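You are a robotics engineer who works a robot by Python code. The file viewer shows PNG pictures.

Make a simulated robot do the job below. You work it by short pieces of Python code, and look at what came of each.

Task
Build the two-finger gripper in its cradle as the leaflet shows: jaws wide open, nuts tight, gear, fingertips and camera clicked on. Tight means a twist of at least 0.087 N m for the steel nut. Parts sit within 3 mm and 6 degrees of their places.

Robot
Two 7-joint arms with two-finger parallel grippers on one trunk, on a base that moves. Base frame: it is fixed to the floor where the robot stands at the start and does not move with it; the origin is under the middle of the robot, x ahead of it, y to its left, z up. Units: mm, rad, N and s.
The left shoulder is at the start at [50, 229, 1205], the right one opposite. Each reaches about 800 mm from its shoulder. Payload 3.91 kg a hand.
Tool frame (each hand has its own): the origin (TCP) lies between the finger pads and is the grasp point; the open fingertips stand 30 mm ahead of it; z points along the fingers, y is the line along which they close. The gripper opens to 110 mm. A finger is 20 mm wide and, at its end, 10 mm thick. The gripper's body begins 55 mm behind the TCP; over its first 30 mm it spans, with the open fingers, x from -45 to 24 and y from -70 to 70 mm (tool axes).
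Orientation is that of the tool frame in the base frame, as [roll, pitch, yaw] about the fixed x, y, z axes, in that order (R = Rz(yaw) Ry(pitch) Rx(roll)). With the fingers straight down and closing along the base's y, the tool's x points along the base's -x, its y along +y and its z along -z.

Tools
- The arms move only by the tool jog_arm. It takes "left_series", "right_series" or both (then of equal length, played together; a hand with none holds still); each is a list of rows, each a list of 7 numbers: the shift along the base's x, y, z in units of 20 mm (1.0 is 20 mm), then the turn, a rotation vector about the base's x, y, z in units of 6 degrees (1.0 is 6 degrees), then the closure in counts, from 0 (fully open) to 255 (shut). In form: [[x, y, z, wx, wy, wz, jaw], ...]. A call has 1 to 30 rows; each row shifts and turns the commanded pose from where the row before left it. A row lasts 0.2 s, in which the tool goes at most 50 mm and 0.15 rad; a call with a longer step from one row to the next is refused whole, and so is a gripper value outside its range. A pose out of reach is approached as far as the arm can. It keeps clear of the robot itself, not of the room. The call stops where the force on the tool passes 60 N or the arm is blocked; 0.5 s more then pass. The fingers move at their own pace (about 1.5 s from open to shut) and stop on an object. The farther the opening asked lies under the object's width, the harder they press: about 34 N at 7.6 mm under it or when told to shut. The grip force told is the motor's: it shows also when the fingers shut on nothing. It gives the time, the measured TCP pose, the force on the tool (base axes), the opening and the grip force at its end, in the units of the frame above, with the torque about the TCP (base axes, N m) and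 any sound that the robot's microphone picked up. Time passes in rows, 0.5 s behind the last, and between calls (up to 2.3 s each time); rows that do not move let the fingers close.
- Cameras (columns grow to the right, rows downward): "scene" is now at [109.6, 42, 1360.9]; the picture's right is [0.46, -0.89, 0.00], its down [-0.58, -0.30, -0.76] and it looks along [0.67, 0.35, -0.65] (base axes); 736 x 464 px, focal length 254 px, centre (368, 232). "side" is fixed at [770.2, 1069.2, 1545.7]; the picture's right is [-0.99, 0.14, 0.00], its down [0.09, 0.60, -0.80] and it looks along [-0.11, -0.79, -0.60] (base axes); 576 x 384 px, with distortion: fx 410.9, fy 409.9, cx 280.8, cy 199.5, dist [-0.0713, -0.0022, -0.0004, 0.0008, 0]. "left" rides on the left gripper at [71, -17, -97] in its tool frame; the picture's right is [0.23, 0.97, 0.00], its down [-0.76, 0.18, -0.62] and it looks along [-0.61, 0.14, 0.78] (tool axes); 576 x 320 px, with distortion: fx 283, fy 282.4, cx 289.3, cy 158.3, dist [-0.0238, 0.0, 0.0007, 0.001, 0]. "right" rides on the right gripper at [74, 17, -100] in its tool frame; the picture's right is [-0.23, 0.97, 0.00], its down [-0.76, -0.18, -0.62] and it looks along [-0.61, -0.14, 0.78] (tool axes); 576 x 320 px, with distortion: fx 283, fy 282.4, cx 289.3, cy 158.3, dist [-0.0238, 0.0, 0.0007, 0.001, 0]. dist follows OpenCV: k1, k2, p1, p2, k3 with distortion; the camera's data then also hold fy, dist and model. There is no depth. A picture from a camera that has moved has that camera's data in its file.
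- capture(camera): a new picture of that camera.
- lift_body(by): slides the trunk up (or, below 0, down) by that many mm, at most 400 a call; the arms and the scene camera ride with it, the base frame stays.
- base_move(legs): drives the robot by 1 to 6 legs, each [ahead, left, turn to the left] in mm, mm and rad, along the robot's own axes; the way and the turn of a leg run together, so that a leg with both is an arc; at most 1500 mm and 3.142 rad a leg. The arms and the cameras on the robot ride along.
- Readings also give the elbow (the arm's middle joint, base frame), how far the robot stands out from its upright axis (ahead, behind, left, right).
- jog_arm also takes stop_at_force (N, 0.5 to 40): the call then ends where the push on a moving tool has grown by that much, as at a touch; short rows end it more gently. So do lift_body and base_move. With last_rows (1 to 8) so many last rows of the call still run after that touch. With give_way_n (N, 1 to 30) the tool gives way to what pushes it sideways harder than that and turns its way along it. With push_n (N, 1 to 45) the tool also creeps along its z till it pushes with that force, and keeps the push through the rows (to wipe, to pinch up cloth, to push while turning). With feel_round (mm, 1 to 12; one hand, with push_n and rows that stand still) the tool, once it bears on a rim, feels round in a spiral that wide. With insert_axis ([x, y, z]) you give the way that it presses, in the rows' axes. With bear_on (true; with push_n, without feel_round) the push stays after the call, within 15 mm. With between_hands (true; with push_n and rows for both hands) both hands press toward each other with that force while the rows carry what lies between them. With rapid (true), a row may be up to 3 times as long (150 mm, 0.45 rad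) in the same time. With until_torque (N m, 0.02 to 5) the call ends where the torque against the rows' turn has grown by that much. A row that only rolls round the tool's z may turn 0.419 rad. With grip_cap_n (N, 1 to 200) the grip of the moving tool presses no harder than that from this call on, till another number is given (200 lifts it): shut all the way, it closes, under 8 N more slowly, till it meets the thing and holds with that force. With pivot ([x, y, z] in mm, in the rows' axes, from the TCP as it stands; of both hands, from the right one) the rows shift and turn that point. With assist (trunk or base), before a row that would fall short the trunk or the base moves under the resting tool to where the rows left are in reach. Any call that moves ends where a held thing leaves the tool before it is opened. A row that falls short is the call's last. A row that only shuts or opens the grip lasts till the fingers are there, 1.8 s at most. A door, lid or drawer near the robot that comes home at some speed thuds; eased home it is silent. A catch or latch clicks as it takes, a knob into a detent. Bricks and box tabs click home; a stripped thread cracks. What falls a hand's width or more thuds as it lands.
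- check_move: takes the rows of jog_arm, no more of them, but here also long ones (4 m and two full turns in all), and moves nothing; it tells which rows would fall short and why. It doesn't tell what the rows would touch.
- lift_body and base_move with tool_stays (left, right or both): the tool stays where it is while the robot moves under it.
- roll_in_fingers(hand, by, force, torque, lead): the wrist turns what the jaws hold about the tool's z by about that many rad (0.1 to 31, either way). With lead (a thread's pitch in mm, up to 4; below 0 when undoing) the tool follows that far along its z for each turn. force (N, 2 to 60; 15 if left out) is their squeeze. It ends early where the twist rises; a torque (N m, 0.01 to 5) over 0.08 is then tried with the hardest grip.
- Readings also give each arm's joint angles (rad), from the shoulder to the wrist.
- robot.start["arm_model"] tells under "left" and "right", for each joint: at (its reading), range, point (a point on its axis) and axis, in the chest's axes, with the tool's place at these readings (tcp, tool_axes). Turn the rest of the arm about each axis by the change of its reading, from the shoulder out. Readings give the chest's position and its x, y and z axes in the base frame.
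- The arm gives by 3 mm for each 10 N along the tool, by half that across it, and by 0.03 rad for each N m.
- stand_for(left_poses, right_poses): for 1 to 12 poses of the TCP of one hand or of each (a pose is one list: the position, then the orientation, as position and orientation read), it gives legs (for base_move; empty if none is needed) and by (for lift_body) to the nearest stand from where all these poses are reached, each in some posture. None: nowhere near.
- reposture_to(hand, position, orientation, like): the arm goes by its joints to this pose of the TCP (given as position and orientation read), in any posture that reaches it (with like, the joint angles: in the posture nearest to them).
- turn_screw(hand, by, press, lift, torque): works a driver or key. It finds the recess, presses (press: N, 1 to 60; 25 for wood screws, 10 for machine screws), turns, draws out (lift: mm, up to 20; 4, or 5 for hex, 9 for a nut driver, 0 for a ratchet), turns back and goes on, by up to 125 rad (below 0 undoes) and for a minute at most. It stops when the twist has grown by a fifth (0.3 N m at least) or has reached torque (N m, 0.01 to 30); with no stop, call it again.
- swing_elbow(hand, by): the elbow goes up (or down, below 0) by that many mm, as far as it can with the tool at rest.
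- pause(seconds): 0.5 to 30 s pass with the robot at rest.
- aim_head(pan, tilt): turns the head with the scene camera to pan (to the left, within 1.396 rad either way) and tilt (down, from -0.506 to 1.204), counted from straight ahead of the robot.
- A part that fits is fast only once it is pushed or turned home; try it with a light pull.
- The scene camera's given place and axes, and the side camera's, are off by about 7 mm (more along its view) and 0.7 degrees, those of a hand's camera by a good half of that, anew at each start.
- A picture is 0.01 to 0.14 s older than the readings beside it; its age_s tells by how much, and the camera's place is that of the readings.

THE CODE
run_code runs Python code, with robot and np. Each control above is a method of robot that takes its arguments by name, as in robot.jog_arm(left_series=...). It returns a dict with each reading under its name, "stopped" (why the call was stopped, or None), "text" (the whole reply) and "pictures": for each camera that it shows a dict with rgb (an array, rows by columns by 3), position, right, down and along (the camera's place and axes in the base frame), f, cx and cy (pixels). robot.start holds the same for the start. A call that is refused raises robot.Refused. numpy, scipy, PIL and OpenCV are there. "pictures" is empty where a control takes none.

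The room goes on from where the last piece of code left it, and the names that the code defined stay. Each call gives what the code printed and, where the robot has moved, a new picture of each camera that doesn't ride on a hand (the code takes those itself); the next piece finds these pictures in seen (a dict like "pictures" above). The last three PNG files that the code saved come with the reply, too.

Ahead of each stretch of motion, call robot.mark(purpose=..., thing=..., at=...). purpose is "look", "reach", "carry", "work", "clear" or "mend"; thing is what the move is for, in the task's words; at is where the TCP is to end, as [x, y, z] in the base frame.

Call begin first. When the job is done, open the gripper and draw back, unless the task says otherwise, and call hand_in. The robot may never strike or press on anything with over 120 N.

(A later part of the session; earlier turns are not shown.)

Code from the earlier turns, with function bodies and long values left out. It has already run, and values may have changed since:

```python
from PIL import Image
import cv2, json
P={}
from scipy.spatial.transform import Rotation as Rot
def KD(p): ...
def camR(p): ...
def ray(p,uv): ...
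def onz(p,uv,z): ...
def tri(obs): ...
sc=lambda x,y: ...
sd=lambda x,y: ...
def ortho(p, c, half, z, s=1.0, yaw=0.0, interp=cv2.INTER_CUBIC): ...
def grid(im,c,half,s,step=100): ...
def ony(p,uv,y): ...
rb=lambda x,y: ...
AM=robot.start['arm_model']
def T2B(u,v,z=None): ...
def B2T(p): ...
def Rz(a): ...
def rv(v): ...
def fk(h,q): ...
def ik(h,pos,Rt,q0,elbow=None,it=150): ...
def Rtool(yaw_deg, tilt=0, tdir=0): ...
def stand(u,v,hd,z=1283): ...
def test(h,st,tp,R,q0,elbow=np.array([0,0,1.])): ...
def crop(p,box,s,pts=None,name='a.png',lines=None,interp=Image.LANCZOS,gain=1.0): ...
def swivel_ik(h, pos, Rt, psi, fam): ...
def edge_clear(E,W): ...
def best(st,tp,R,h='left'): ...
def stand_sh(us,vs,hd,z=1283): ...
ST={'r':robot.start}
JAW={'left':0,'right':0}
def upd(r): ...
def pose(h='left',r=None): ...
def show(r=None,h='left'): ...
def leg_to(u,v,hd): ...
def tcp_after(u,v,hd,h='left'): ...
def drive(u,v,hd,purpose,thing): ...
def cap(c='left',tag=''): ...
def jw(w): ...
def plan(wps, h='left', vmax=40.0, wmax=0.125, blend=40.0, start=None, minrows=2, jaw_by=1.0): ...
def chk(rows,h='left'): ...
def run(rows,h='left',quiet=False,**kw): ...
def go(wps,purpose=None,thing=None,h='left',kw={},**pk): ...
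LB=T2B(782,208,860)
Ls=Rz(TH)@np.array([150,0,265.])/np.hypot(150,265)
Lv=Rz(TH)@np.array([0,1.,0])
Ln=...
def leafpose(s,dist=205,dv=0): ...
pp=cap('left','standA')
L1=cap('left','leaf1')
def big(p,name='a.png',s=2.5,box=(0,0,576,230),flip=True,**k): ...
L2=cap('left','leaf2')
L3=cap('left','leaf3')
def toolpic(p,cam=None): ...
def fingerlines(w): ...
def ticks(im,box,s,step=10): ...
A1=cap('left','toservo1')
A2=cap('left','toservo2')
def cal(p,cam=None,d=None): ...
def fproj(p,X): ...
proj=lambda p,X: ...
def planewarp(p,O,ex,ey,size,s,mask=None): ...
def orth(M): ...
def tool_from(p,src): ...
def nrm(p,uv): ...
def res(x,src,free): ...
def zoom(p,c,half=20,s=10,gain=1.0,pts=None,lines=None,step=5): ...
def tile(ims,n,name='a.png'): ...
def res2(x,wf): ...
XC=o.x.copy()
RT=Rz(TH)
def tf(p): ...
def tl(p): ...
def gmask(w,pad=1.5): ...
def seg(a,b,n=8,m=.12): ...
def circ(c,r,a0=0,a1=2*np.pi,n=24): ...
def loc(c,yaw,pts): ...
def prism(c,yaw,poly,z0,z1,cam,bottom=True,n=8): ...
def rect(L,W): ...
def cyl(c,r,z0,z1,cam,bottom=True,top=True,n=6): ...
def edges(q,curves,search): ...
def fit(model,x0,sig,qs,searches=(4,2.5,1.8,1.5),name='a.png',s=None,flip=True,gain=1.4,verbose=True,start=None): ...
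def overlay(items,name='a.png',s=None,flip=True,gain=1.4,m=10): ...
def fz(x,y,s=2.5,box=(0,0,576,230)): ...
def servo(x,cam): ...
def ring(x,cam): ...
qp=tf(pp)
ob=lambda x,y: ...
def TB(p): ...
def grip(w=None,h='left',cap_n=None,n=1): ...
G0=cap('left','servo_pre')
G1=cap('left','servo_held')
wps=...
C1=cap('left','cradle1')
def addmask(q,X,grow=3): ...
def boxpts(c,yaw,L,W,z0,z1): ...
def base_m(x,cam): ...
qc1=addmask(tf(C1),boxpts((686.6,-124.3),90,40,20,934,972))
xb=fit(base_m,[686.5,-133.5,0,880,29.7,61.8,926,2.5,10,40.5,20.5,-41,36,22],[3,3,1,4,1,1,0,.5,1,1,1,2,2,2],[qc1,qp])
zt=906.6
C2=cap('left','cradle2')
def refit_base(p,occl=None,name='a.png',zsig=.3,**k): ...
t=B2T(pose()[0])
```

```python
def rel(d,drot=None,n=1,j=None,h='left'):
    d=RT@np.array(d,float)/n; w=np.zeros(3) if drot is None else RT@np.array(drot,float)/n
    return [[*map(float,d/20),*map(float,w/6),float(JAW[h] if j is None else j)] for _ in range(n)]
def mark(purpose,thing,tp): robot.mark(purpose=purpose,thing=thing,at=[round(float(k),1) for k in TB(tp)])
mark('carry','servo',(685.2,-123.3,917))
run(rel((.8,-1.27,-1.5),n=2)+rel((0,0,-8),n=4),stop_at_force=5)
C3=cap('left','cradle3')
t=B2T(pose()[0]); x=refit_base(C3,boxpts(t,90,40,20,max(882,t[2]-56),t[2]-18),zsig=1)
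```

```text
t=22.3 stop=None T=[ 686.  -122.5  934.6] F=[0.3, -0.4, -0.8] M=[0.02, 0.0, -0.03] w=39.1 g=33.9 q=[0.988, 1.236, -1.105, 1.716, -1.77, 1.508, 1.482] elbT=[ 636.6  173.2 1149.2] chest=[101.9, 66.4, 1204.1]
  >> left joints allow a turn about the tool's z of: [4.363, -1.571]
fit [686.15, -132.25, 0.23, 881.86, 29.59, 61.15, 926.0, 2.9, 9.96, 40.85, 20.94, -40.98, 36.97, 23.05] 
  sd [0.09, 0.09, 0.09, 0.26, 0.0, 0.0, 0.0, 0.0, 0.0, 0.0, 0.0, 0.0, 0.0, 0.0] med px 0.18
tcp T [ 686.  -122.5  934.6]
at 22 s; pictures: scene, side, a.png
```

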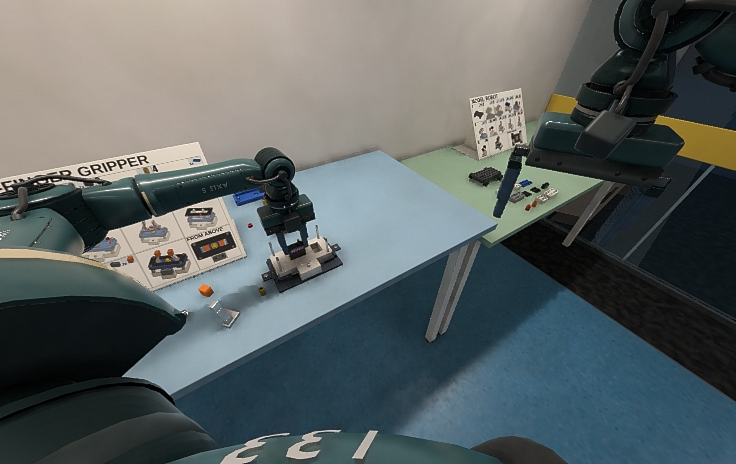

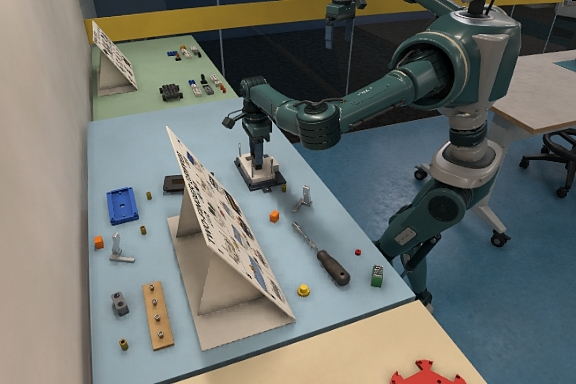

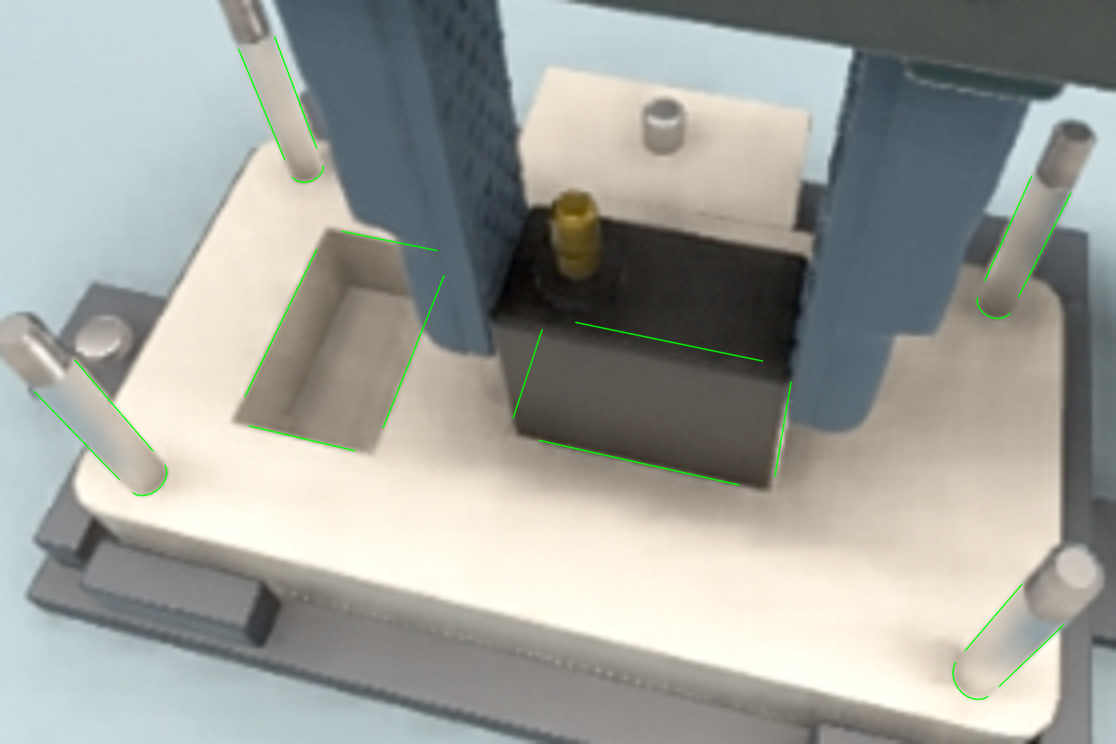

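```python
run(rel((0,0,-14),n=4)+rel((0,0,-7),n=5),stop_at_force=6)
C4=cap('left','cradle4')
t=B2T(pose()[0]); x=refit_base(C4,boxpts(t,90,40,20,max(882,t[2]-56),t[2]-18),zsig=1)
```

```text
t=24.5 stop=stopped in row 8 (left hand): the force on the tool changed by as much as was asked; the commanded pose now lies on the row's line, as far along as the tool got T=[ 684.6 -122.2  918.4] F=[0.4, 0.5, 0.1] M=[0.01, 0.0, -0.01] w=39.1 g=33.9 q=[0.962, 1.225, -1.117, 1.7, -1.787, 1.471, 1.48] elbT=[ 636.9  173.  1140.6] chest=[101.8, 66.4, 1204.0]
  >> left joints allow a turn about the tool's z of: [4.363, -1.571]
  >> stopped in row 8 (left hand): the force on the tool changed by as much as was asked; the commanded pose now lies on the row's line, as far along as the tool got
fit [685.07, -131.7, 0.3, 881.74, 29.59, 61.15, 926.0, 2.9, 9.96, 40.85, 20.94, -40.98, 36.97, 23.05] 
  sd [0.08, 0.08, 0.08, 0.22, 0.0, 0.0, 0.0, 0.0, 0.0, 0.0, 0.0, 0.0, 0.0, 0.0] med px 0.19
tcp T [ 684.6 -122.2  918.4]
at 24 s; pictures: scene, side, a.png
```

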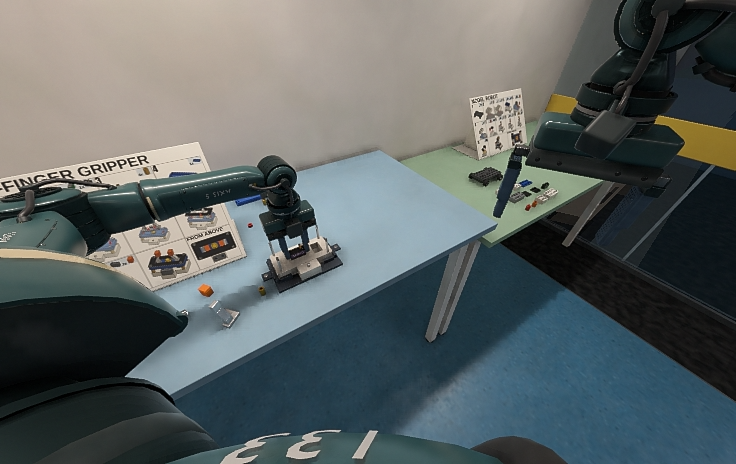

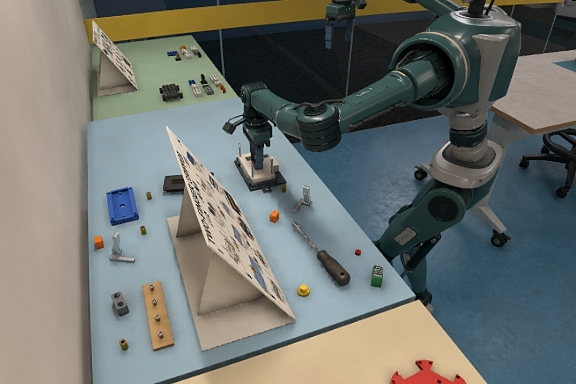

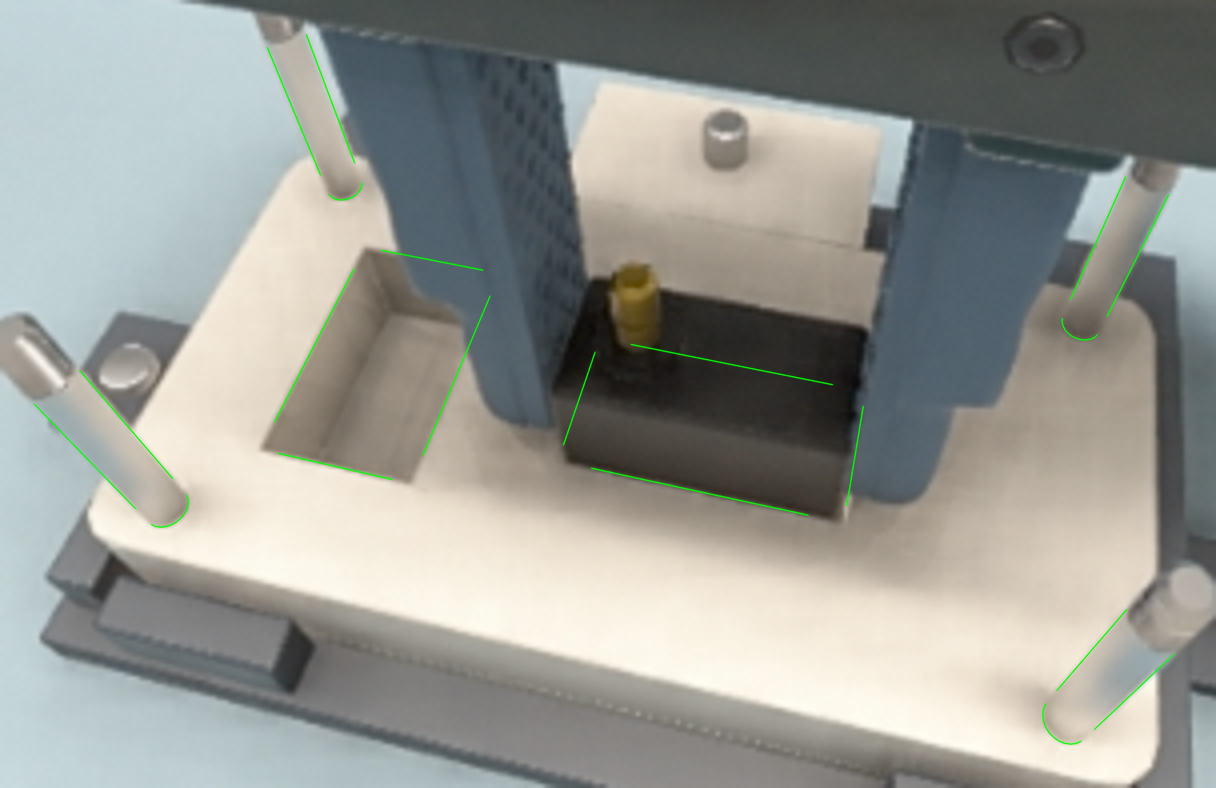

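```python
q1=tf(A1)
print([onz(q1,fz(*a),850.5) for a in[(163,322),(222,321),(255,252)]])
for z in(872,876,880): print(z,[onz(q1,fz(*a),z) for a in[(129,281),(193,281),(229,209)]])
print(onz(tf(P['left']),(369,163),870))
Image.fromarray(zoom(A1,(498,125),(36,34),12,1.5)[::-1,::-1]).save('b.png')
```

```text
[array([553.3, 366.3, 850.5]), array([571.4, 354.7, 850.5]), array([590.4, 381.7, 850.5])]
872 [array([552.6, 372.1, 872. ]), array([571.2, 359.8, 872. ]), array([590.3, 388.4, 872. ])]
876 [array([553.8, 368.2, 876. ]), array([572.1, 356. , 876. ]), array([590.8, 384.1, 876. ])]
880 [array([554.9, 364.2, 880. ]), array([572.9, 352.2, 880. ]), array([591.3, 379.9, 880. ])]
[568.1 372.1 870. ]
box (462, 91, 534, 159) s 12
at 24 s; pictures: b.png
```

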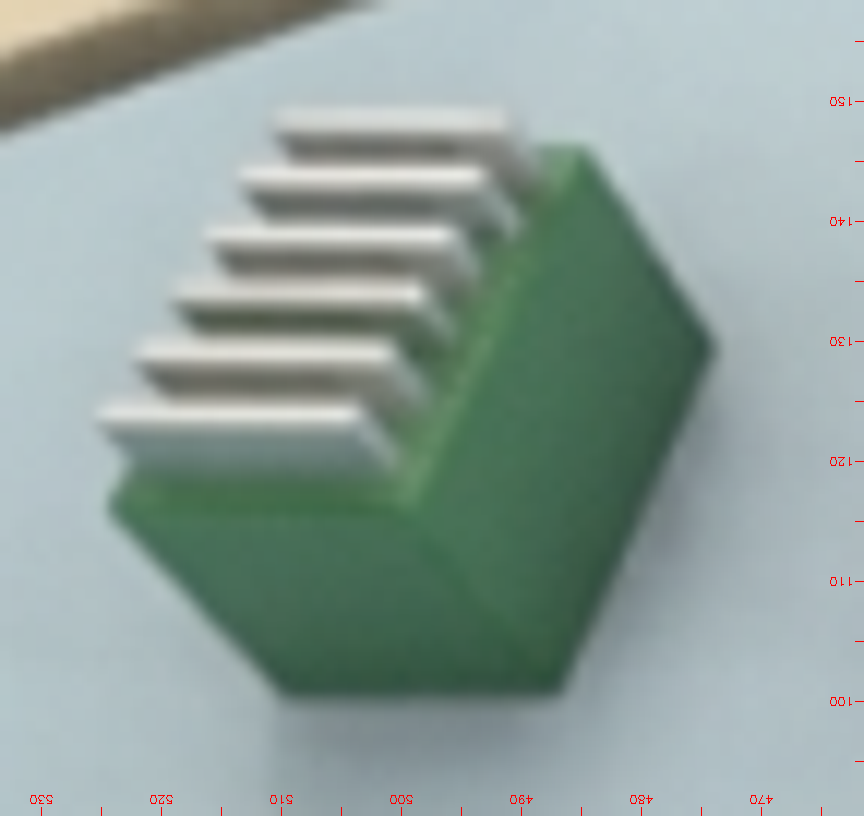

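```python
mark('clear','servo',(685,-122,975))
grip(48)
def release(wps,purpose,thing,**k): return go(wps,purpose,thing,**k)
wps=[(T2B(684.6,-122.2,975),Rtool(180),jw(48)),(T2B(650,40,1000),Rtool(195),jw(48)),(T2B(585,340,985),Rtool(230),jw(44)),(T2B(572.2,374.5,950),Rtool(236),jw(42))]
print(chk(plan(wps)))
go(wps,'reach','green board',blend=25)
H1=cap('left','green_hover')
def green(x,cam):
    u,v,yaw,L,Wd,z0,z1=x
    cs=prism((u,v),yaw,rect(L,Wd),z0,z1,cam); out=[]
    for c in cs:
        m=c.mean(0); o=m[:2]-np.array([u,v])
        if abs(m[2]-z1)<.01 and o@(cam[:2]-m[:2])<0: continue
        out.append(c)
    return out
xg=fit(green,[572.2,374.5,56,35.5,21.5,850.5,878],[3,3,3,1,1,.5,2],[tf(H1),q1])
big(H1,'b.png')
```

```text
t=25.0 stop=None T=[ 684.6 -122.2  918.3] F=[0.3, 0.1, 0.1] M=[-0.01, -0.03, -0.05] w=48.0 g=0.1 q=[0.96, 1.225, -1.117, 1.7, -1.787, 1.471, 1.48] elbT=[ 636.9  173.  1140.6] chest=[101.9, 66.4, 1204.1]
  >> left joints allow a turn about the tool's z of: [4.363, -1.571]
every row is in reach
t=29.0 stop=None T=[604.4 259.3 986.6] F=[-0.5, 0.4, -0.5] M=[0.02, 0.01, 0.01] w=45.4 g=0.1 q=[0.456, 2.56, -1.571, 2.229, -0.972, 0.56, 1.066] elbT=[ 443.1  307.7 1427.3] chest=[101.8, 66.5, 1203.6]
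  >> left hand out of reach, approached as far as the arm can: row 13 (row 13: joint 2 at its end (1 is at the shoulder); short by 20.0 mm and 0.035 rad)
  >> left joints allow a turn about the tool's z of: [4.189, -2.094]
   err [32.24, -115.2, 36.6] [-0.55, 0.2, -15.44]
fit [572.08, 374.38, 56.53, 35.13, 21.37, 850.52, 877.32] 
  sd [0.21, 0.59, 1.46, 0.59, 0.5, 0.49, 0.85] med px 0.08
Traceback (most recent call last):
  File "code30", line 17, in <module>
    xg=fit(green,[572.2,374.5,56,35.5,21.5,850.5,878],[3,3,3,1,1,.5,2],[tf(H1),q1])
  File "code20", line 70, in fit
    if name: overlay([(q,model(x,q['position'])) for q in qs],name,s,flip,gain)
             ~~~~~~~^^^^^^^^^^^^^^^^^^^^^^^^^^^^^^^^^^^^^^^^^^^^^^^^^^^^^^^^^^^
  File "code20", line 78, in overlay
    im=crop(q,b,ss,name=None,lines=cs,gain=gain,interp=Image.BICUBIC); ims.append(im[::-1,::-1] if flip and q.get('cam') in('left','right') else im)
  File "code7", line 4, in crop
    im=np.array(Image.fromarray(a).crop(box).resize((int((box[2]-box[0])*s),int((box[3]-box[1])*s)),interp))
                ~~~~~~~~~~~~~~~~~~~~~~~^^^^^
ValueError: Coordinate 'lower' is less than 'upper'
at 29 s; pictures: scene, side
```

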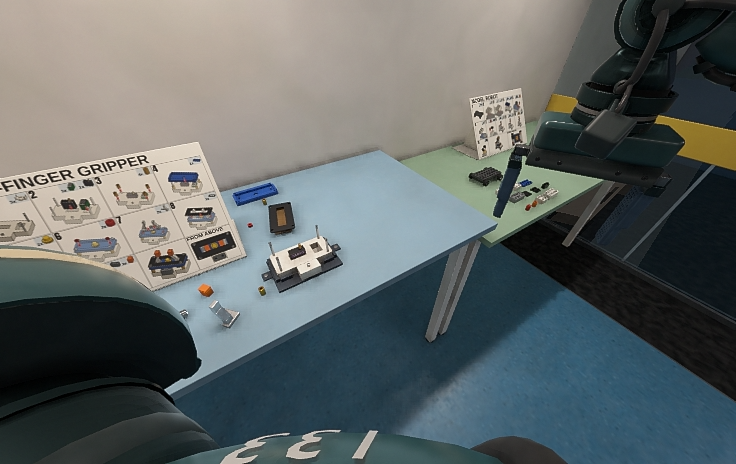

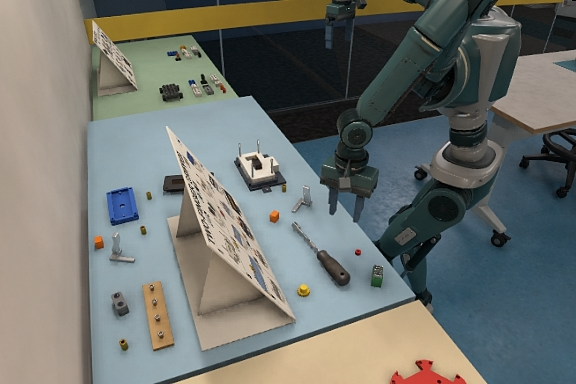

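```python
def chest(r=None):
    r=r or ST['r']; return np.array(r['chest position'],float),orth(np.array(r['chest axes']).T)
def psi_of(q,h='left'):
    _,_,pts,_=fk(h,q); S,E,W=pts[1],pts[3],pts[5]; n=(W-S)/np.linalg.norm(W-S); up=np.array([0,0,1.])-n*n[2]; up/=np.linalg.norm(up); lf=np.cross(up,n)
    return np.degrees(np.arctan2((E-S)@lf,(E-S)@up))
def simik(q,poses,ch,k=0,qref=None,Wt=None,h='left',sub=4):
    q=np.array(q,float); c,C=ch; lo,hi=np.array(AM[h]['range']).T; out=[]; Wi=np.diag(np.ones(7) if Wt is None else Wt)
    for pos,Rt in poses:
        pos=C.T@(pos-c);Rt=C.T@Rt
        for it in range(sub+4):
            p,R,pts,ax=fk(h,q); e=np.r_[(pos-p)/1000,Rot.from_matrix(Rt@R.T).as_rotvec()*.3]
            J=np.vstack([np.cross(ax,p-pts).T/1000,ax.T*.3]); Ji=Wi@J.T@np.linalg.inv(J@Wi@J.T+1e-6*np.eye(6))
            dq=Ji@e/max(1,sub-it)
            if k and it<sub: dq+=(np.eye(7)-Ji@J)@(qref-q)*k/sub
            q=np.clip(q+dq,lo,hi)
        out.append(q.copy())
    return np.array(out)
def rows2poses(rows,start):
    p,R=start; out=[]
    for r in rows: p=p+np.array(r[:3])*20; R=rv(np.array(r[3:6])*np.radians(6))@R; out.append((p,R))
    return out
seq=[pp,L1,L2,L3,A1,A2,G0]
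cases=[(a,[(b['tool'][0],b['tool'][1])],b) for a,b in zip(seq[:-1],seq[1:])]
cases.append((G1,[(T2B(572,188,975),Rtool(100)),(T2B(620,60,1010),Rtool(135)),(T2B(686.5,-123.5,1005),Rtool(180)),(T2B(686.5,-123.5,990),Rtool(180))],C1))
cases.append((C1,[C4['tool']],C4))
cases.append((C4,[(T2B(684.6,-122.2,975),Rtool(180)),(T2B(650,40,1000),Rtool(195)),H1['tool']],H1))
for a,w,b in cases:
    ps=rows2poses(plan(w,start=a['tool']),a['tool']); qa,qb=a['read']['left_joint angles'],b['read']['left_joint angles']
    s0=simik(qa,ps,chest(a['read']))[-1]; s1=simik(qa,ps,chest(a['read']),k=.1,qref=np.array(AM['left']['at']))[-1]; s2=simik(qa,ps,chest(a['read']),k=.1,qref=np.mean(AM['left']['range'],1))[-1]
    print(b['tag'],len(ps),'psi from',round(psi_of(qa)),'to',round(psi_of(qb)),'| pinv',round(psi_of(s0)),'start-pull',round(psi_of(s1)),'mid-pull',round(psi_of(s2)), np.round(qb,2).tolist(),np.round(s0,2).tolist())
```

```text
leaf1 14 psi from 69 to 83 | pinv 87 start-pull 68 mid-pull 69 [0.99, 2.09, -0.96, 1.53, -1.5, 1.35, -2.79] [1.08, 2.06, -0.98, 1.52, -1.56, 1.41, -2.79]
leaf2 5 psi from 83 to 73 | pinv 73 start-pull 60 mid-pull 58 [1.07, 2.19, -1.26, 1.79, -1.58, 1.1, -2.63] [1.06, 2.2, -1.26, 1.79, -1.57, 1.1, -2.63]
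leaf3 5 psi from 73 to 64 | pinv 65 start-pull 50 mid-pull 46 [1.06, 2.23, -1.5, 1.97, -1.74, 0.89, -2.44] [1.07, 2.22, -1.51, 1.97, -1.75, 0.89, -2.43]
toservo1 10 psi from 64 to 66 | pinv 66 start-pull 41 mid-pull 38 [1.08, 2.34, -1.47, 2.12, -1.49, 1.1, -1.61] [1.08, 2.34, -1.47, 2.12, -1.49, 1.09, -1.61]
toservo2 10 psi from 66 to 60 | pinv 59 start-pull 31 mid-pull 27 [1.05, 2.45, -1.63, 2.42, -1.59, 1.02, -0.58] [1.04, 2.46, -1.62, 2.42, -1.59, 1.01, -0.58]
servo_pre 3 psi from 60 to 53 | pinv 55 start-pull 47 mid-pull 42 [1.05, 2.31, -1.85, 2.37, -1.82, 0.86, -0.32] [1.07, 2.31, -1.85, 2.37, -1.82, 0.88, -0.33]
cradle1 16 psi from 53 to 98 | pinv 99 start-pull 37 mid-pull 33 [1.09, 1.24, -1.06, 1.73, -1.71, 1.65, 1.48] [1.06, 1.25, -1.02, 1.74, -1.71, 1.66, 1.48]
cradle4 3 psi from 98 to 94 | pinv 93 start-pull 100 mid-pull 94 [0.96, 1.23, -1.12, 1.7, -1.79, 1.47, 1.48] [0.97, 1.23, -1.13, 1.71, -1.78, 1.47, 1.48]
green_hover 14 psi from 94 to 26 | pinv 59 start-pull 18 mid-pull 27 [0.46, 2.56, -1.57, 2.23, -0.97, 0.56, 1.07] [1.06, 2.57, -1.64, 2.22, -1.4, 1.04, 1.33]
at 29 s; pictures: none, as the robot has not moved
```

```python
LO,HI=np.array(AM['left']['range']).T
def margins(Q):
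    Q=np.atleast_2d(Q); m=np.minimum(Q-LO,HI-Q); return round(float(m.min()),2),int(m.min(0).argmin())+1
def simpath(wps,q=None,start=None,ch=None,**pk):
    start=start or pose(); q=ST['r']['left_joint angles'] if q is None else q; ch=ch or chest()
    ps=rows2poses(plan(wps,start=start,**pk),start); Q=simik(q,ps,ch)
    errs=[np.linalg.norm(ch[1]@fk('left',a)[0]+ch[0]-p[0]) for a,p in zip(Q,ps)]
    return Q,max(errs)
def postures(pos,R,ch=None,psis=range(-40,141,20)):
    c,C=ch or chest(); out=[]
    for fam in(0,1):
        for ps in psis:
            s=swivel_ik('left',C.T@(pos-c),C.T@R,np.radians(ps),fam)
            if s is not None and s[1]>.03: out.append((fam,ps,s[0],s[1]))
    return out
gp=(T2B(572.1,374.4,950),Rtool(236.5))
Q,e=simpath([gp]); print('direct',margins(Q),round(e,1),Q[-1].round(2).tolist())
back=[(T2B(572.1,374.4,902),Rtool(236.5)),(T2B(572.1,374.4,970),Rtool(236.5)),(T2B(680,150,1000),Rtool(205)),(T2B(685,-173,990),Rtool(180)),(T2B(685,-173,920),Rtool(180))]
for fam,ps,q,m in postures(*gp):
    Q,e=simpath(back,q=q,start=gp); print(fam,ps,q.round(2).tolist(),round(m,2),'| back',margins(Q),round(e,1),round(psi_of(Q[-1])),Q[-1].round(2).tolist())
```

```text
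direct (0.0, 2) 0.0 [0.67, 2.56, -1.98, 2.03, -0.92, 0.52, 0.93]
0 -40 [-0.53, 2.18, -1.77, 1.9, 1.16, 0.76, -0.72] 0.38 | back (0.0, 2) 64.6 24 [-0.97, 2.57, 0.1, 1.56, -0.68, 0.67, 1.17]
0 -20 [-0.08, 2.26, -1.92, 1.9, 0.74, 0.53, -0.44] 0.31 | back (0.0, 2) 50.7 24 [-0.97, 2.57, 0.1, 1.56, -0.68, 0.67, 1.17]
0 0 [0.3, 2.36, -1.99, 1.9, -0.0, 0.42, 0.15] 0.2 | back (0.0, 2) 21.6 24 [-0.97, 2.57, 0.11, 1.56, -0.68, 0.67, 1.17]
0 20 [0.64, 2.48, -2.0, 1.9, -0.74, 0.53, 0.75] 0.08 | back (0.01, 2) 0.0 27 [-0.98, 2.53, 0.16, 1.56, -0.76, 0.7, 1.22]
1 -40 [2.61, 0.96, 1.37, 1.9, 1.16, 0.76, -0.72] 0.35 | back (0.12, 3) 0.0 -41 [1.95, -0.15, 2.44, 1.56, 1.04, 0.84, 0.01]
1 120 [-1.02, 0.3, 1.57, 1.9, -2.03, 1.88, 1.01] 0.13 | back (0.0, 1) 8.7 56 [-1.15, 2.21, 0.66, 1.56, -1.28, 1.01, 1.47]
at 29 s; pictures: none, as the robot has not moved
```

```python
def jpath(qa,qb,ch=None,n=9,pr=True):
    c,C=ch or chest(); out=[]
    for s in np.linspace(0,1,n):
        p,R,pts,_=fk('left',np.array(qa)*(1-s)+np.array(qb)*s); R=RT.T@C@R
        out.append(np.r_[B2T(C@p+c),B2T(C@pts[3]+c),np.degrees(np.arccos(-R[2,2]))])
    if pr: print(np.array(out).round(0))
    return np.array(out)
def post(pos,R,psi,fam,ch=None):
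    c,C=ch or chest(); return swivel_ik('left',C.T@(pos-c),C.T@R,np.radians(psi),fam)[0]
qg=post(*gp,8,0); print(qg.round(2).tolist()); jpath(ST['r']['left_joint angles'],qg)
Q,e=simpath([(T2B(572.1,374.4,902),Rtool(236.5))],q=qg,start=gp); print(margins(Q))
Q,e=simpath([(T2B(572.1,374.4,975),Rtool(236.5))],q=qg,start=gp); print(margins(Q))
for ps in(60,90):
    qc=post(T2B(685,-173,995),Rtool(180),ps,1); print(qc.round(2).tolist()); jpath(Q[-1],qc)
```

```text
[0.44, 2.41, -2.0, 1.9, -0.33, 0.44, 0.43]
[[ 603.  259.  987.  441.  306. 1426.    0.]
 [ 603.  272.  980.  446.  307. 1423.    2.]
 [ 602.  287.  974.  450.  309. 1419.    3.]
 [ 602.  302.  967.  454.  310. 1416.    3.]
 [ 601.  319.  961.  459.  311. 1412.    3.]
 [ 600.  337.  956.  463.  313. 1409.    3.]
 [ 598.  356.  951.  467.  314. 1405.    2.]
 [ 596.  376.  947.  470.  315. 1401.    1.]
 [ 593.  397.  944.  474.  316. 1398.    0.]]
(0.14, 2)
(0.03, 2)
[2.09, 0.92, -2.43, 1.47, -1.2, 1.19, 1.38]
code33:6: RuntimeWarning: invalid value encountered in arccos
  out.append(np.r_[B2T(C@p+c),B2T(C@pts[3]+c),np.degrees(np.arccos(-R[2,2]))])
[[ 572.  374.  975.  453.  295. 1429.   nan]
 [ 563.  321.  904.  480.  338. 1367.   14.]
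 [ 560.  252.  851.  512.  353. 1302.   26.]
 [ 564.  175.  819.  548.  340. 1244.   34.]
 [ 576.   95.  807.  584.  303. 1204.   37.]
 [ 598.   17.  816.  616.  250. 1187.   35.]
 [ 629.  -59.  847.  638.  190. 1198.   28.]
 [ 667. -129.  905.  645.  131. 1233.   16.]
 [ 705. -190.  994.  634.   83. 1288.   nan]]
[1.51, 1.06, -1.54, 1.47, -1.6, 1.54, 1.44]
[[ 572.  374.  975.  453.  295. 1429.   nan]
 [ 580.  317.  922.  483.  326. 1380.   13.]
 [ 590.  253.  884.  515.  339. 1326.   22.]
 [ 604.  186.  859.  547.  333. 1275.   28.]
 [ 623.  116.  849.  578.  310. 1231.   29.]
 [ 647.   41.  855.  606.  271. 1199.   27.]
 [ 671.  -37.  880.  628.  221. 1181.   20.]
 [ 693. -115.  926.  642.  164. 1179.   11.]
 [ 705. -190.  994.  647.  105. 1193.   nan]]
at 29 s; pictures: none, as the robot has not moved
```

```python
_sw=swivel_ik
def swivel_ik(h,pos,Rt,psi,fam):
    s=_sw(h,pos,Rt,psi,fam)
    if s is None: return None
    q=s[0].copy(); q[3]+=.13
    for it in range(12):
        p,R,pts,ax=fk(h,q); e=np.r_[(pos-p)/300,Rot.from_matrix(Rt@R.T).as_rotvec()]
        if np.linalg.norm(e)<2e-4: break
        J=np.vstack([np.cross(ax,p-pts).T/300,ax.T]); q+=J.T@np.linalg.solve(J@J.T+1e-5*np.eye(6),e)
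    else: return None
    lo,hi=np.array(AM[h]['range']).T
    return q,min((q-lo).min(),(hi-q).min()),pts[3],pts[5]
nL=rv((Lv*XC[6]+Ls*XC[7])*.01)@Ln; OL=LB+Ls*150+Ln*XC[8]
def onL(p,uv):
    o,d=ray(cal(p),uv); return B2T(o+d*((OL-o)@nL)/(d@nL))
print('TL',onL(L1,fz(77,180)),'TR',onL(L1,fz(1381,173)),'BL',onL(L3,fz(75,610,2.7)),'BR',onL(L3,fz(1520,603,2.7)))
for q4 in(.035,.13,.3):
    q=np.array(AM['left']['at']); q[3]=q4; pts=fk('left',q)[2]; print(q4,np.linalg.norm(pts[5]-pts[1]))
```

```text
TL [ 929.1  410.1 1115.8] TR [ 931.5   -9.4 1115.4] BL [780.2 410.3 855. ] BR [782.8 -11.  854.9]
0.035 610.6753430481424
0.13 611.379528382314
0.3 609.1992729229962
at 29 s; pictures: none, as the robot has not moved
```

```python
def simik(q,poses,ch,h='left',sub=3):
    q=np.array(q,float); c,C=ch; out=[]
    for pos,Rt in poses:
        pos=C.T@(pos-c);Rt=C.T@Rt
        for it in range(sub+3):
            p,R,pts,ax=fk(h,q); e=np.r_[(pos-p)/1000,Rot.from_matrix(Rt@R.T).as_rotvec()*.3]
            if it>=sub and np.linalg.norm(e)<1e-4: break
            J=np.vstack([np.cross(ax,p-pts).T/1000,ax.T*.3]); e=e/max(1,sub-it)
            dq=J.T@np.linalg.solve(J@J.T+1e-6*np.eye(6),e); bad=(q+dq>HI-.005)|(q+dq<LO+.005)
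            if bad.any():
                d0=np.where(bad,np.clip(q+dq,LO+.005,HI-.005)-q,0); J2=J*~bad
                dq=d0+J2.T@np.linalg.solve(J2@J2.T+1e-6*np.eye(6),e-J@d0)
            dq*=min(1,.4/max(abs(dq).max(),1e-9)); q=np.clip(q+dq,LO,HI)
        out.append(q.copy())
    return np.array(out)
def segd(a,b):
    s=np.linspace(0,1,30)[:,None]; X=a+(b-a)*s
    # distance to the leaflet's sheet (table frame)
    A=np.array([783,855.]);Bq=np.array([932,1115.]); d=(Bq-A)/np.linalg.norm(Bq-A); Y=X[:,[0,2]]
    t=np.clip((Y-A)@d,0,np.linalg.norm(Bq-A)); dd=np.linalg.norm(Y-A-t[:,None]*d,axis=1); dv=np.maximum(0,np.maximum(-11-X[:,1],X[:,1]-411))
    return float(np.hypot(dd,dv).min())
def clear(q,ch=None):
    c,C=ch or chest(); p,R,pts,ax=fk('left',q); f=lambda x:B2T(C@x+c)
    W=pts[5]; F0=W+ax[4]*295
    return dict(fore=segd(f(F0),f(W))-27,upper=segd(f(pts[1]),f(pts[3]))-45,wrist=segd(f(W),f(p-R[:,2]*100))-36,
      body=min(segd(f(p+R@[x,-75,-70]),f(p+R@[x,75,-70])) for x in(-45,24))-12,cam=segd(f(p+R@[76,-17,-105]),f(p+R@[77,-17,-106]))-28,tips=segd(f(p+R@[0,-25,30]),f(p+R@[0,25,30]))-12)
def minclear(Q,ch=None):
    cs=[clear(q,ch) for q in Q]; return {k:round(min(c[k] for c in cs)) for k in cs[0]}
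cr=(T2B(685,-132,1000),Rtool(90))
for hd in(-60,-75,-90):
  for zs in(1205,1275):
    st=stand_sh(535,250,hd,zs)
    for fam,ps in[(0,35),(1,45),(1,80)]:
      s=swivel_ik('left',st[1].T@(cr[0]-st[0]),st[1].T@cr[1],np.radians(ps),fam)
      if s is None or s[1]<0: continue
      o=[]
      for tp,tilt in [((1036,276,889),0),((1107,346,890),14)]:
        R=Rtool(90,tilt,10)
        Q,e=simpath([(T2B(800,0,1190),Rtool(90)),(T2B(tp[0]-10,tp[1],1180),R),(TB(tp),R)],q=s[0],start=cr,ch=st,vmax=45)
        o.append((margins(Q),round(e),round(psi_of(Q[-1])),minclear(Q[-4:],st)['fore'],Q[-1][:3].round(1).tolist()))
      print(hd,zs,fam,ps,s[0][:3].round(1).tolist(),o)
```

```text
-60 1205 1 45 [2.2, 0.5, -2.5] [((0.0, 1), 41, 122, -27, [2.9, 2.1, -2.6]), ((0.0, 1), 37, 127, -27, [3.0, 2.1, -2.5])]
-60 1205 1 80 [1.7, 0.7, -1.8] [((0.0, 1), 41, 122, -27, [2.9, 2.1, -2.6]), ((0.0, 1), 37, 127, -27, [3.0, 2.1, -2.5])]
-60 1275 1 45 [2.0, 0.4, -2.5] [((0.0, 3), 0, 48, 19, [1.8, 1.5, -2.6]), ((0.0, 1), 9, 123, -27, [3.0, 2.2, -2.6])]
-60 1275 1 80 [1.6, 0.7, -1.8] [((0.05, 6), 0, 50, 18, [1.6, 1.5, -2.4]), ((0.01, 3), 0, 35, 27, [1.6, 1.5, -2.6])]
-75 1205 1 80 [1.8, 1.0, -1.9] [((0.0, 3), 119, 84, -27, [1.9, 2.0, -2.1]), ((0.0, 1), 107, 116, -26, [2.4, 2.2, -2.1])]
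-75 1275 1 80 [1.6, 1.0, -1.8] [((0.01, 6), 0, 77, -9, [2.1, 2.0, -2.5]), ((0.01, 6), 0, 93, -25, [2.4, 2.1, -2.4])]
-90 1205 0 35 [-0.6, 2.4, 0.1] [((0.1, 2), 0, 49, 11, [1.2, 2.1, -2.0]), ((0.06, 2), 0, 54, 5, [1.4, 2.1, -2.1])]
-90 1205 1 80 [1.9, 1.2, -2.0] [((0.02, 6), 0, 75, -17, [1.7, 2.2, -2.0]), ((0.04, 6), 0, 80, -24, [1.8, 2.3, -2.0])]
-90 1275 0 35 [-0.9, 2.4, 0.1] [((0.12, 2), 0, 35, 27, [1.3, 1.9, -2.3]), ((0.04, 3), 0, 43, 21, [1.7, 2.0, -2.5])]
-90 1275 1 80 [1.5, 1.2, -1.8] [((0.01, 6), 0, 97, -23, [2.2, 2.3, -2.1]), ((0.01, 6), 0, 104, -26, [2.2, 2.3, -2.0])]
at 29 s; pictures: none, as the robot has not moved
```

```python
def repost(pos,R,q,purpose,thing,h='left'):
    robot.mark(purpose=purpose,thing=thing,at=[round(float(x),1) for x in pos])
    r=upd(robot.reposture_to(hand=h,position=[float(x) for x in pos],orientation=[float(x) for x in Rot.from_matrix(R).as_euler('xyz')],like=[float(x) for x in q])); show(r,h); return r
qg=post(*gp,15,0); print(qg.round(2).tolist()); jpath(ST['r']['left_joint angles'],qg,n=5)
repost(*gp,qg,'reach','green board')
H1=cap('left','green_hover')
xg=fit(green,[572.2,374.5,56,35.5,21.5,850.5,878],[3,3,3,1,1,.5,2],[tf(H1),q1])
```

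```text
[0.5, 2.5, -1.98, 2.03, -0.6, 0.41, 0.67]
[[ 603.  259.  987.  441.  306. 1426.    0.]
 [ 598.  284.  977.  443.  310. 1422.    2.]
 [ 592.  312.  967.  445.  314. 1417.    2.]
 [ 583.  342.  958.  446.  318. 1413.    1.]
 [ 572.  374.  950.  447.  322. 1408.   nan]]
t=30.4 stop=None T=[572.9 374.  949.8] F=[-0.8, 1.0, 1.0] M=[0.01, 0.01, 0.01] w=45.4 g=0.1 q=[0.478, 2.491, -1.986, 2.032, -0.552, 0.398, 0.635] elbT=[ 452.   319.4 1413. ] chest=[102.9, 65.9, 1205.1]
fit [572.68, 373.65, 56.29, 36.08, 21.01, 851.62, 878.25] 
  sd [0.13, 0.17, 0.68, 0.38, 0.32, 0.48, 0.62] med px 0.18
at 30 s; pictures: scene, side, a.png
```

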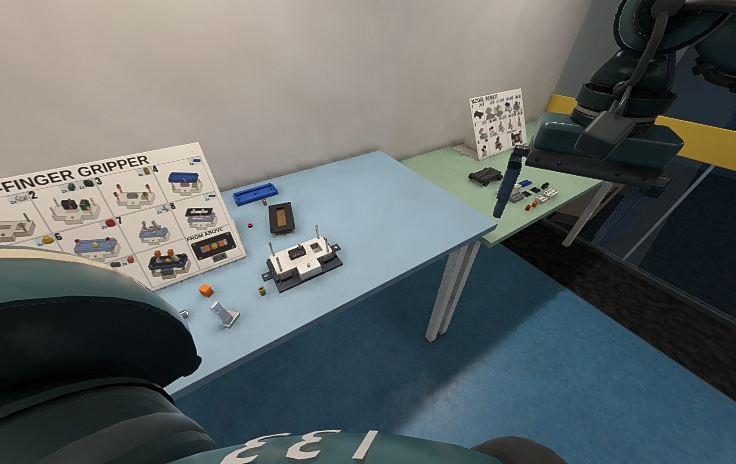

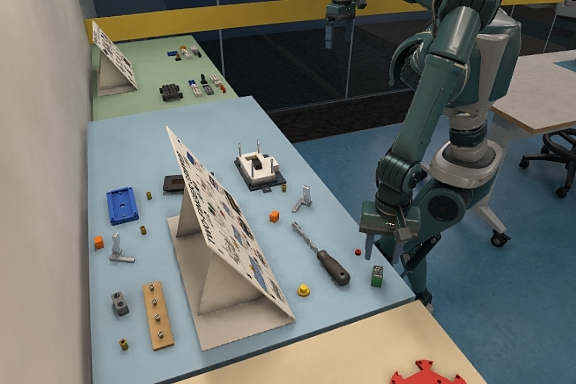

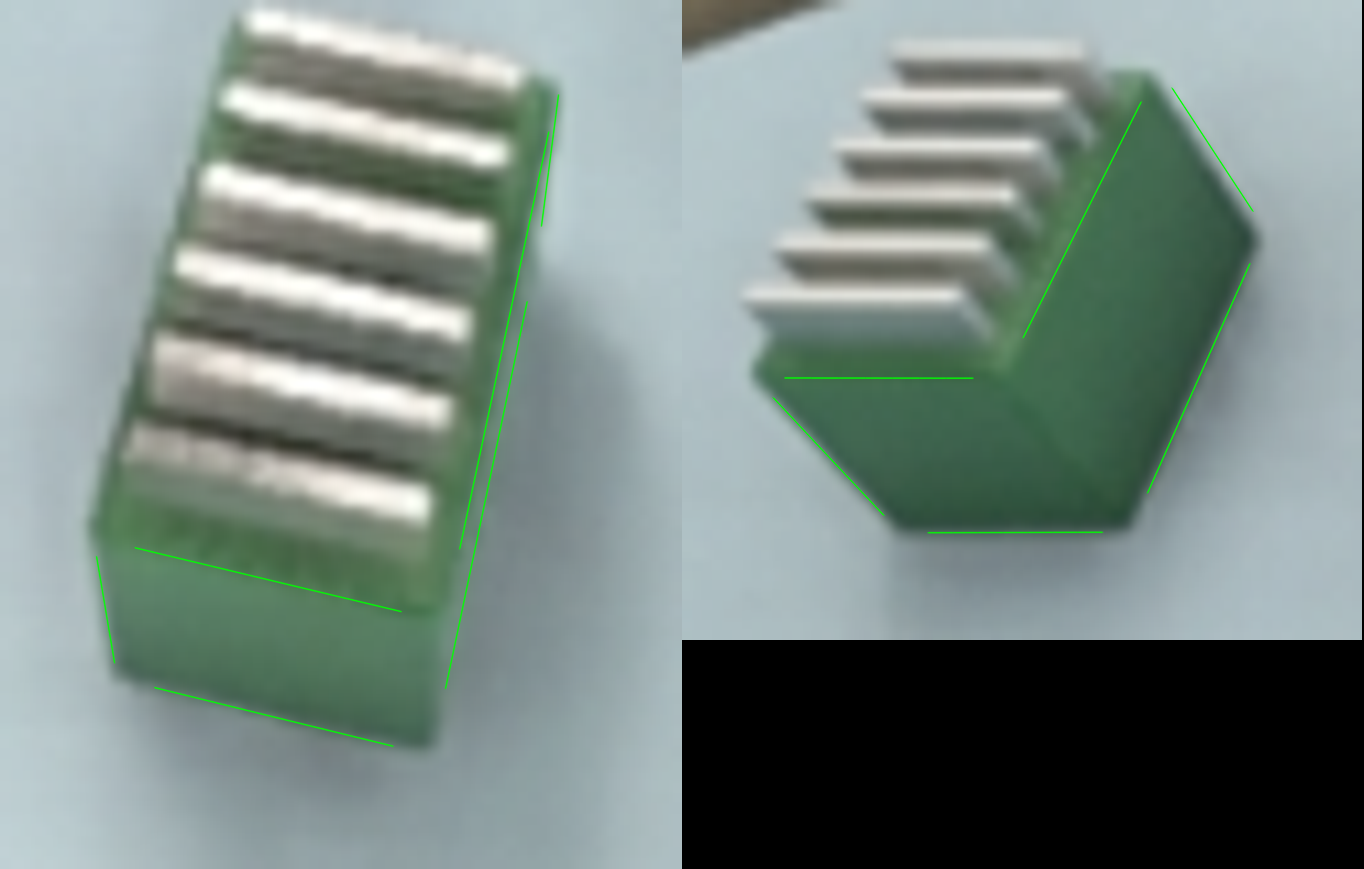

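```python
JAW['left']=jw(45.4)
go([(T2B(xg[0],xg[1],902.5),Rtool(180+xg[2]),jw(34))],'reach','green board',vmax=20)
grip()
G2=cap('left','green_held'); t=B2T(pose()[0])
xgh=fit(green,[t[0],t[1],xg[2],36,21.5,850.7,878],[2,2,2,.3,.3,.3,1],[tf(G2)]); print(t)
wps=[(T2B(572.7,373.7,955),Rtool(236)),(T2B(680,200,1000),Rtool(215)),(T2B(720,0,1005),Rtool(195)),(T2B(685.3,-173,1000),Rtool(180)),(T2B(685.3,-173,975),Rtool(180))]
Q,e=simpath(wps,vmax=35); print(margins(Q),e,minclear(Q)); print(Q[::2].round(2)); print(chk(plan(wps,vmax=35)))
```

```text
t=32.0 stop=None T=[573.9 374.  902.6] F=[-0.8, 0.4, -0.2] M=[-0.03, 0.01, 0.03] w=34.3 g=0.1 q=[0.529, 2.342, -2.068, 1.983, -0.553, 0.284, 0.635] elbT=[ 484.2  332.6 1376.5] chest=[103.0, 65.9, 1205.1]
  >> left joints allow a turn about the tool's z of: [4.189, -3.84]
   err [1.2, 0.37, 0.1] [-0.15, 0.08, -0.21]
t=32.6 stop=None T=[573.8 374.1 902.7] F=[-0.8, 0.7, 0.0] M=[0.04, 0.03, 0.03] w=20.9 g=34.2 q=[0.529, 2.342, -2.068, 1.983, -0.553, 0.283, 0.635] elbT=[ 484.2  332.6 1376.5] chest=[103.0, 65.9, 1205.1]
  >> left joints allow a turn about the tool's z of: [4.189, -3.84]
fit [573.33, 373.5, 56.06, 35.99, 21.38, 850.68, 878.24] 
  sd [0.33, 0.33, 1.36, 0.3, 0.36, 0.3, 0.82] med px 0.2
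[573.8 374.1 902.7]
(0.0, 2) 0.04234124630698535 {'fore': 200, 'upper': 383, 'wrist': 146, 'body': 119, 'cam': 96, 'tips': 101}
[[ 0.5  2.4 -2.   2.  -0.6  0.3  0.6]
 [ 0.4  2.5 -1.9  2.1 -0.6  0.4  0.7]
 [ 0.3  2.5 -1.7  2.1 -0.6  0.4  0.7]
 [ 0.2  2.5 -1.4  2.1 -0.6  0.5  0.8]
 [ 0.1  2.5 -1.2  2.  -0.6  0.6  0.9]
 [-0.1  2.5 -0.9  2.  -0.6  0.6  0.9]
 [-0.2  2.5 -0.7  1.9 -0.6  0.6  1. ]
 [-0.4  2.5 -0.5  1.9 -0.6  0.7  1. ]
 [-0.5  2.5 -0.3  1.8 -0.6  0.7  1.1]
 [-0.7  2.6 -0.1  1.7 -0.6  0.8  1.1]
 [-0.8  2.6  0.1  1.6 -0.7  0.8  1.2]]
every row is in reach
at 33 s; pictures: scene, side, a.png
```

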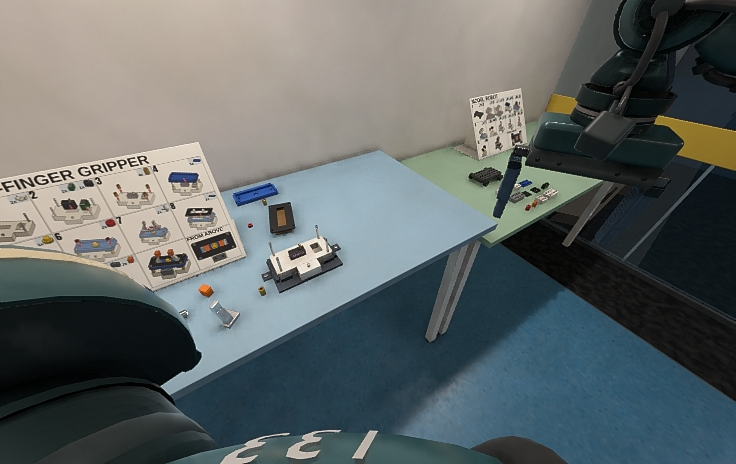

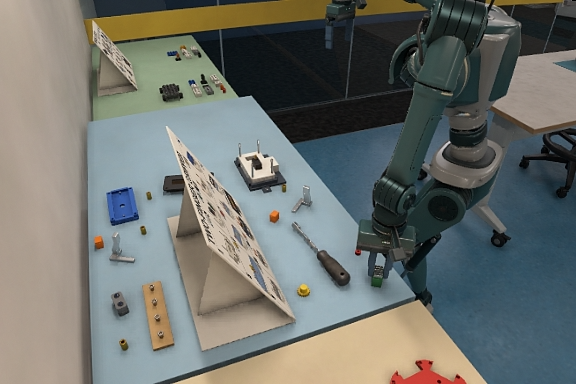

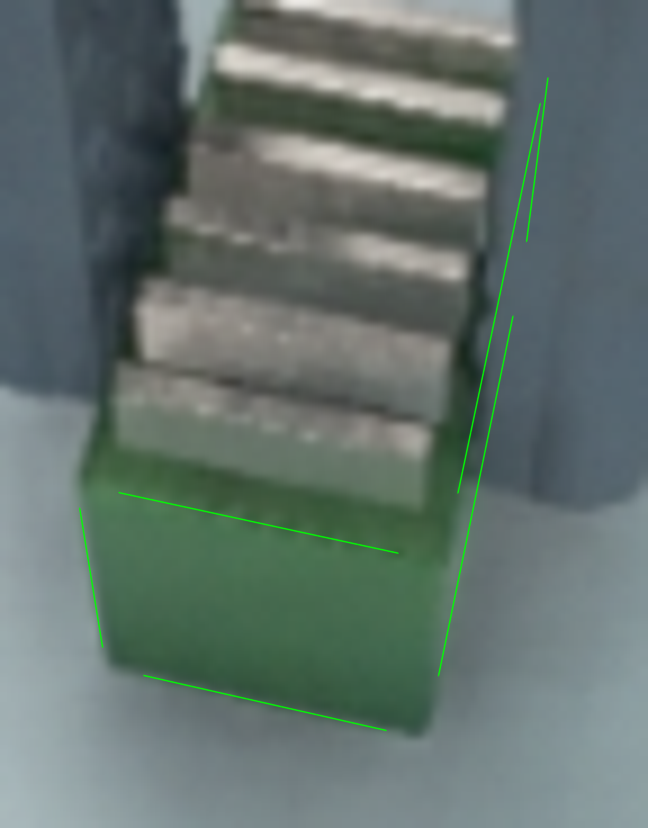

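```python
wps=[(T2B(572.7,373.7,955),Rtool(236)),(T2B(690,200,995),Rtool(215)),(T2B(730,0,995),Rtool(195)),(T2B(686.2,-173,995),Rtool(180)),(T2B(686.2,-173,941),Rtool(180.2))]
Q,e=simpath(wps,vmax=32); print(margins(Q),e,minclear(Q))
go(wps,'carry','green board',vmax=32,blend=25)
C5=cap('left','cradle5')
t=B2T(pose()[0]); occ=np.vstack([boxpts(t,0,36,22,t[2]-52,t[2]-17)]); 
q=addmask(addmask(tf(C5),occ),boxpts((685.3,-122),90,40,20,882,900))
x=fit(base_m,xb,[2,2,.3,1]+[0]*10,[q]); print(t)
xgh=fit(green,[t[0]-.7,t[1],0,36,21.5,t[2]-52,t[2]-24.5],[2,2,2,.3,.3,.3,1],[tf(C5)],name='b.png')
```

```text
(0.0, 2) 0.061439175369470606 {'fore': 188, 'upper': 366, 'wrist': 134, 'body': 105, 'cam': 84, 'tips': 87}
t=37.8 stop=None T=[ 685.5 -172.4  939.2] F=[0.6, 0.2, -1.0] M=[-0.04, -0.01, 0.0] w=20.9 g=33.5 q=[-0.962, 2.402, 0.3, 1.574, -0.974, 0.833, 1.342] elbT=[ 616.1   47.4 1321.1] chest=[103.0, 65.9, 1205.0]
  >> left joints allow a turn about the tool's z of: [4.363, -1.745]
   err [-0.69, 0.61, -1.8] [0.08, -0.22, -0.15]
fit [685.11, -131.76, 0.25, 881.38, 29.59, 61.15, 926.0, 2.9, 9.96, 40.85, 20.94, -40.98, 36.97, 23.05] 
  sd [0.09, 0.1, 0.09, 0.28, 0.0, 0.0, 0.0, 0.0, 0.0, 0.0, 0.0, 0.0, 0.0, 0.0] med px 0.11
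[ 685.5 -172.4  939.2]
fit [685.13, -171.96, 0.17, 36.0, 21.42, 887.19, 914.72] 
  sd [0.26, 0.31, 1.23, 0.3, 0.27, 0.29, 0.57] med px 0.1
at 38 s; pictures: scene, side, a.png, b.png
```

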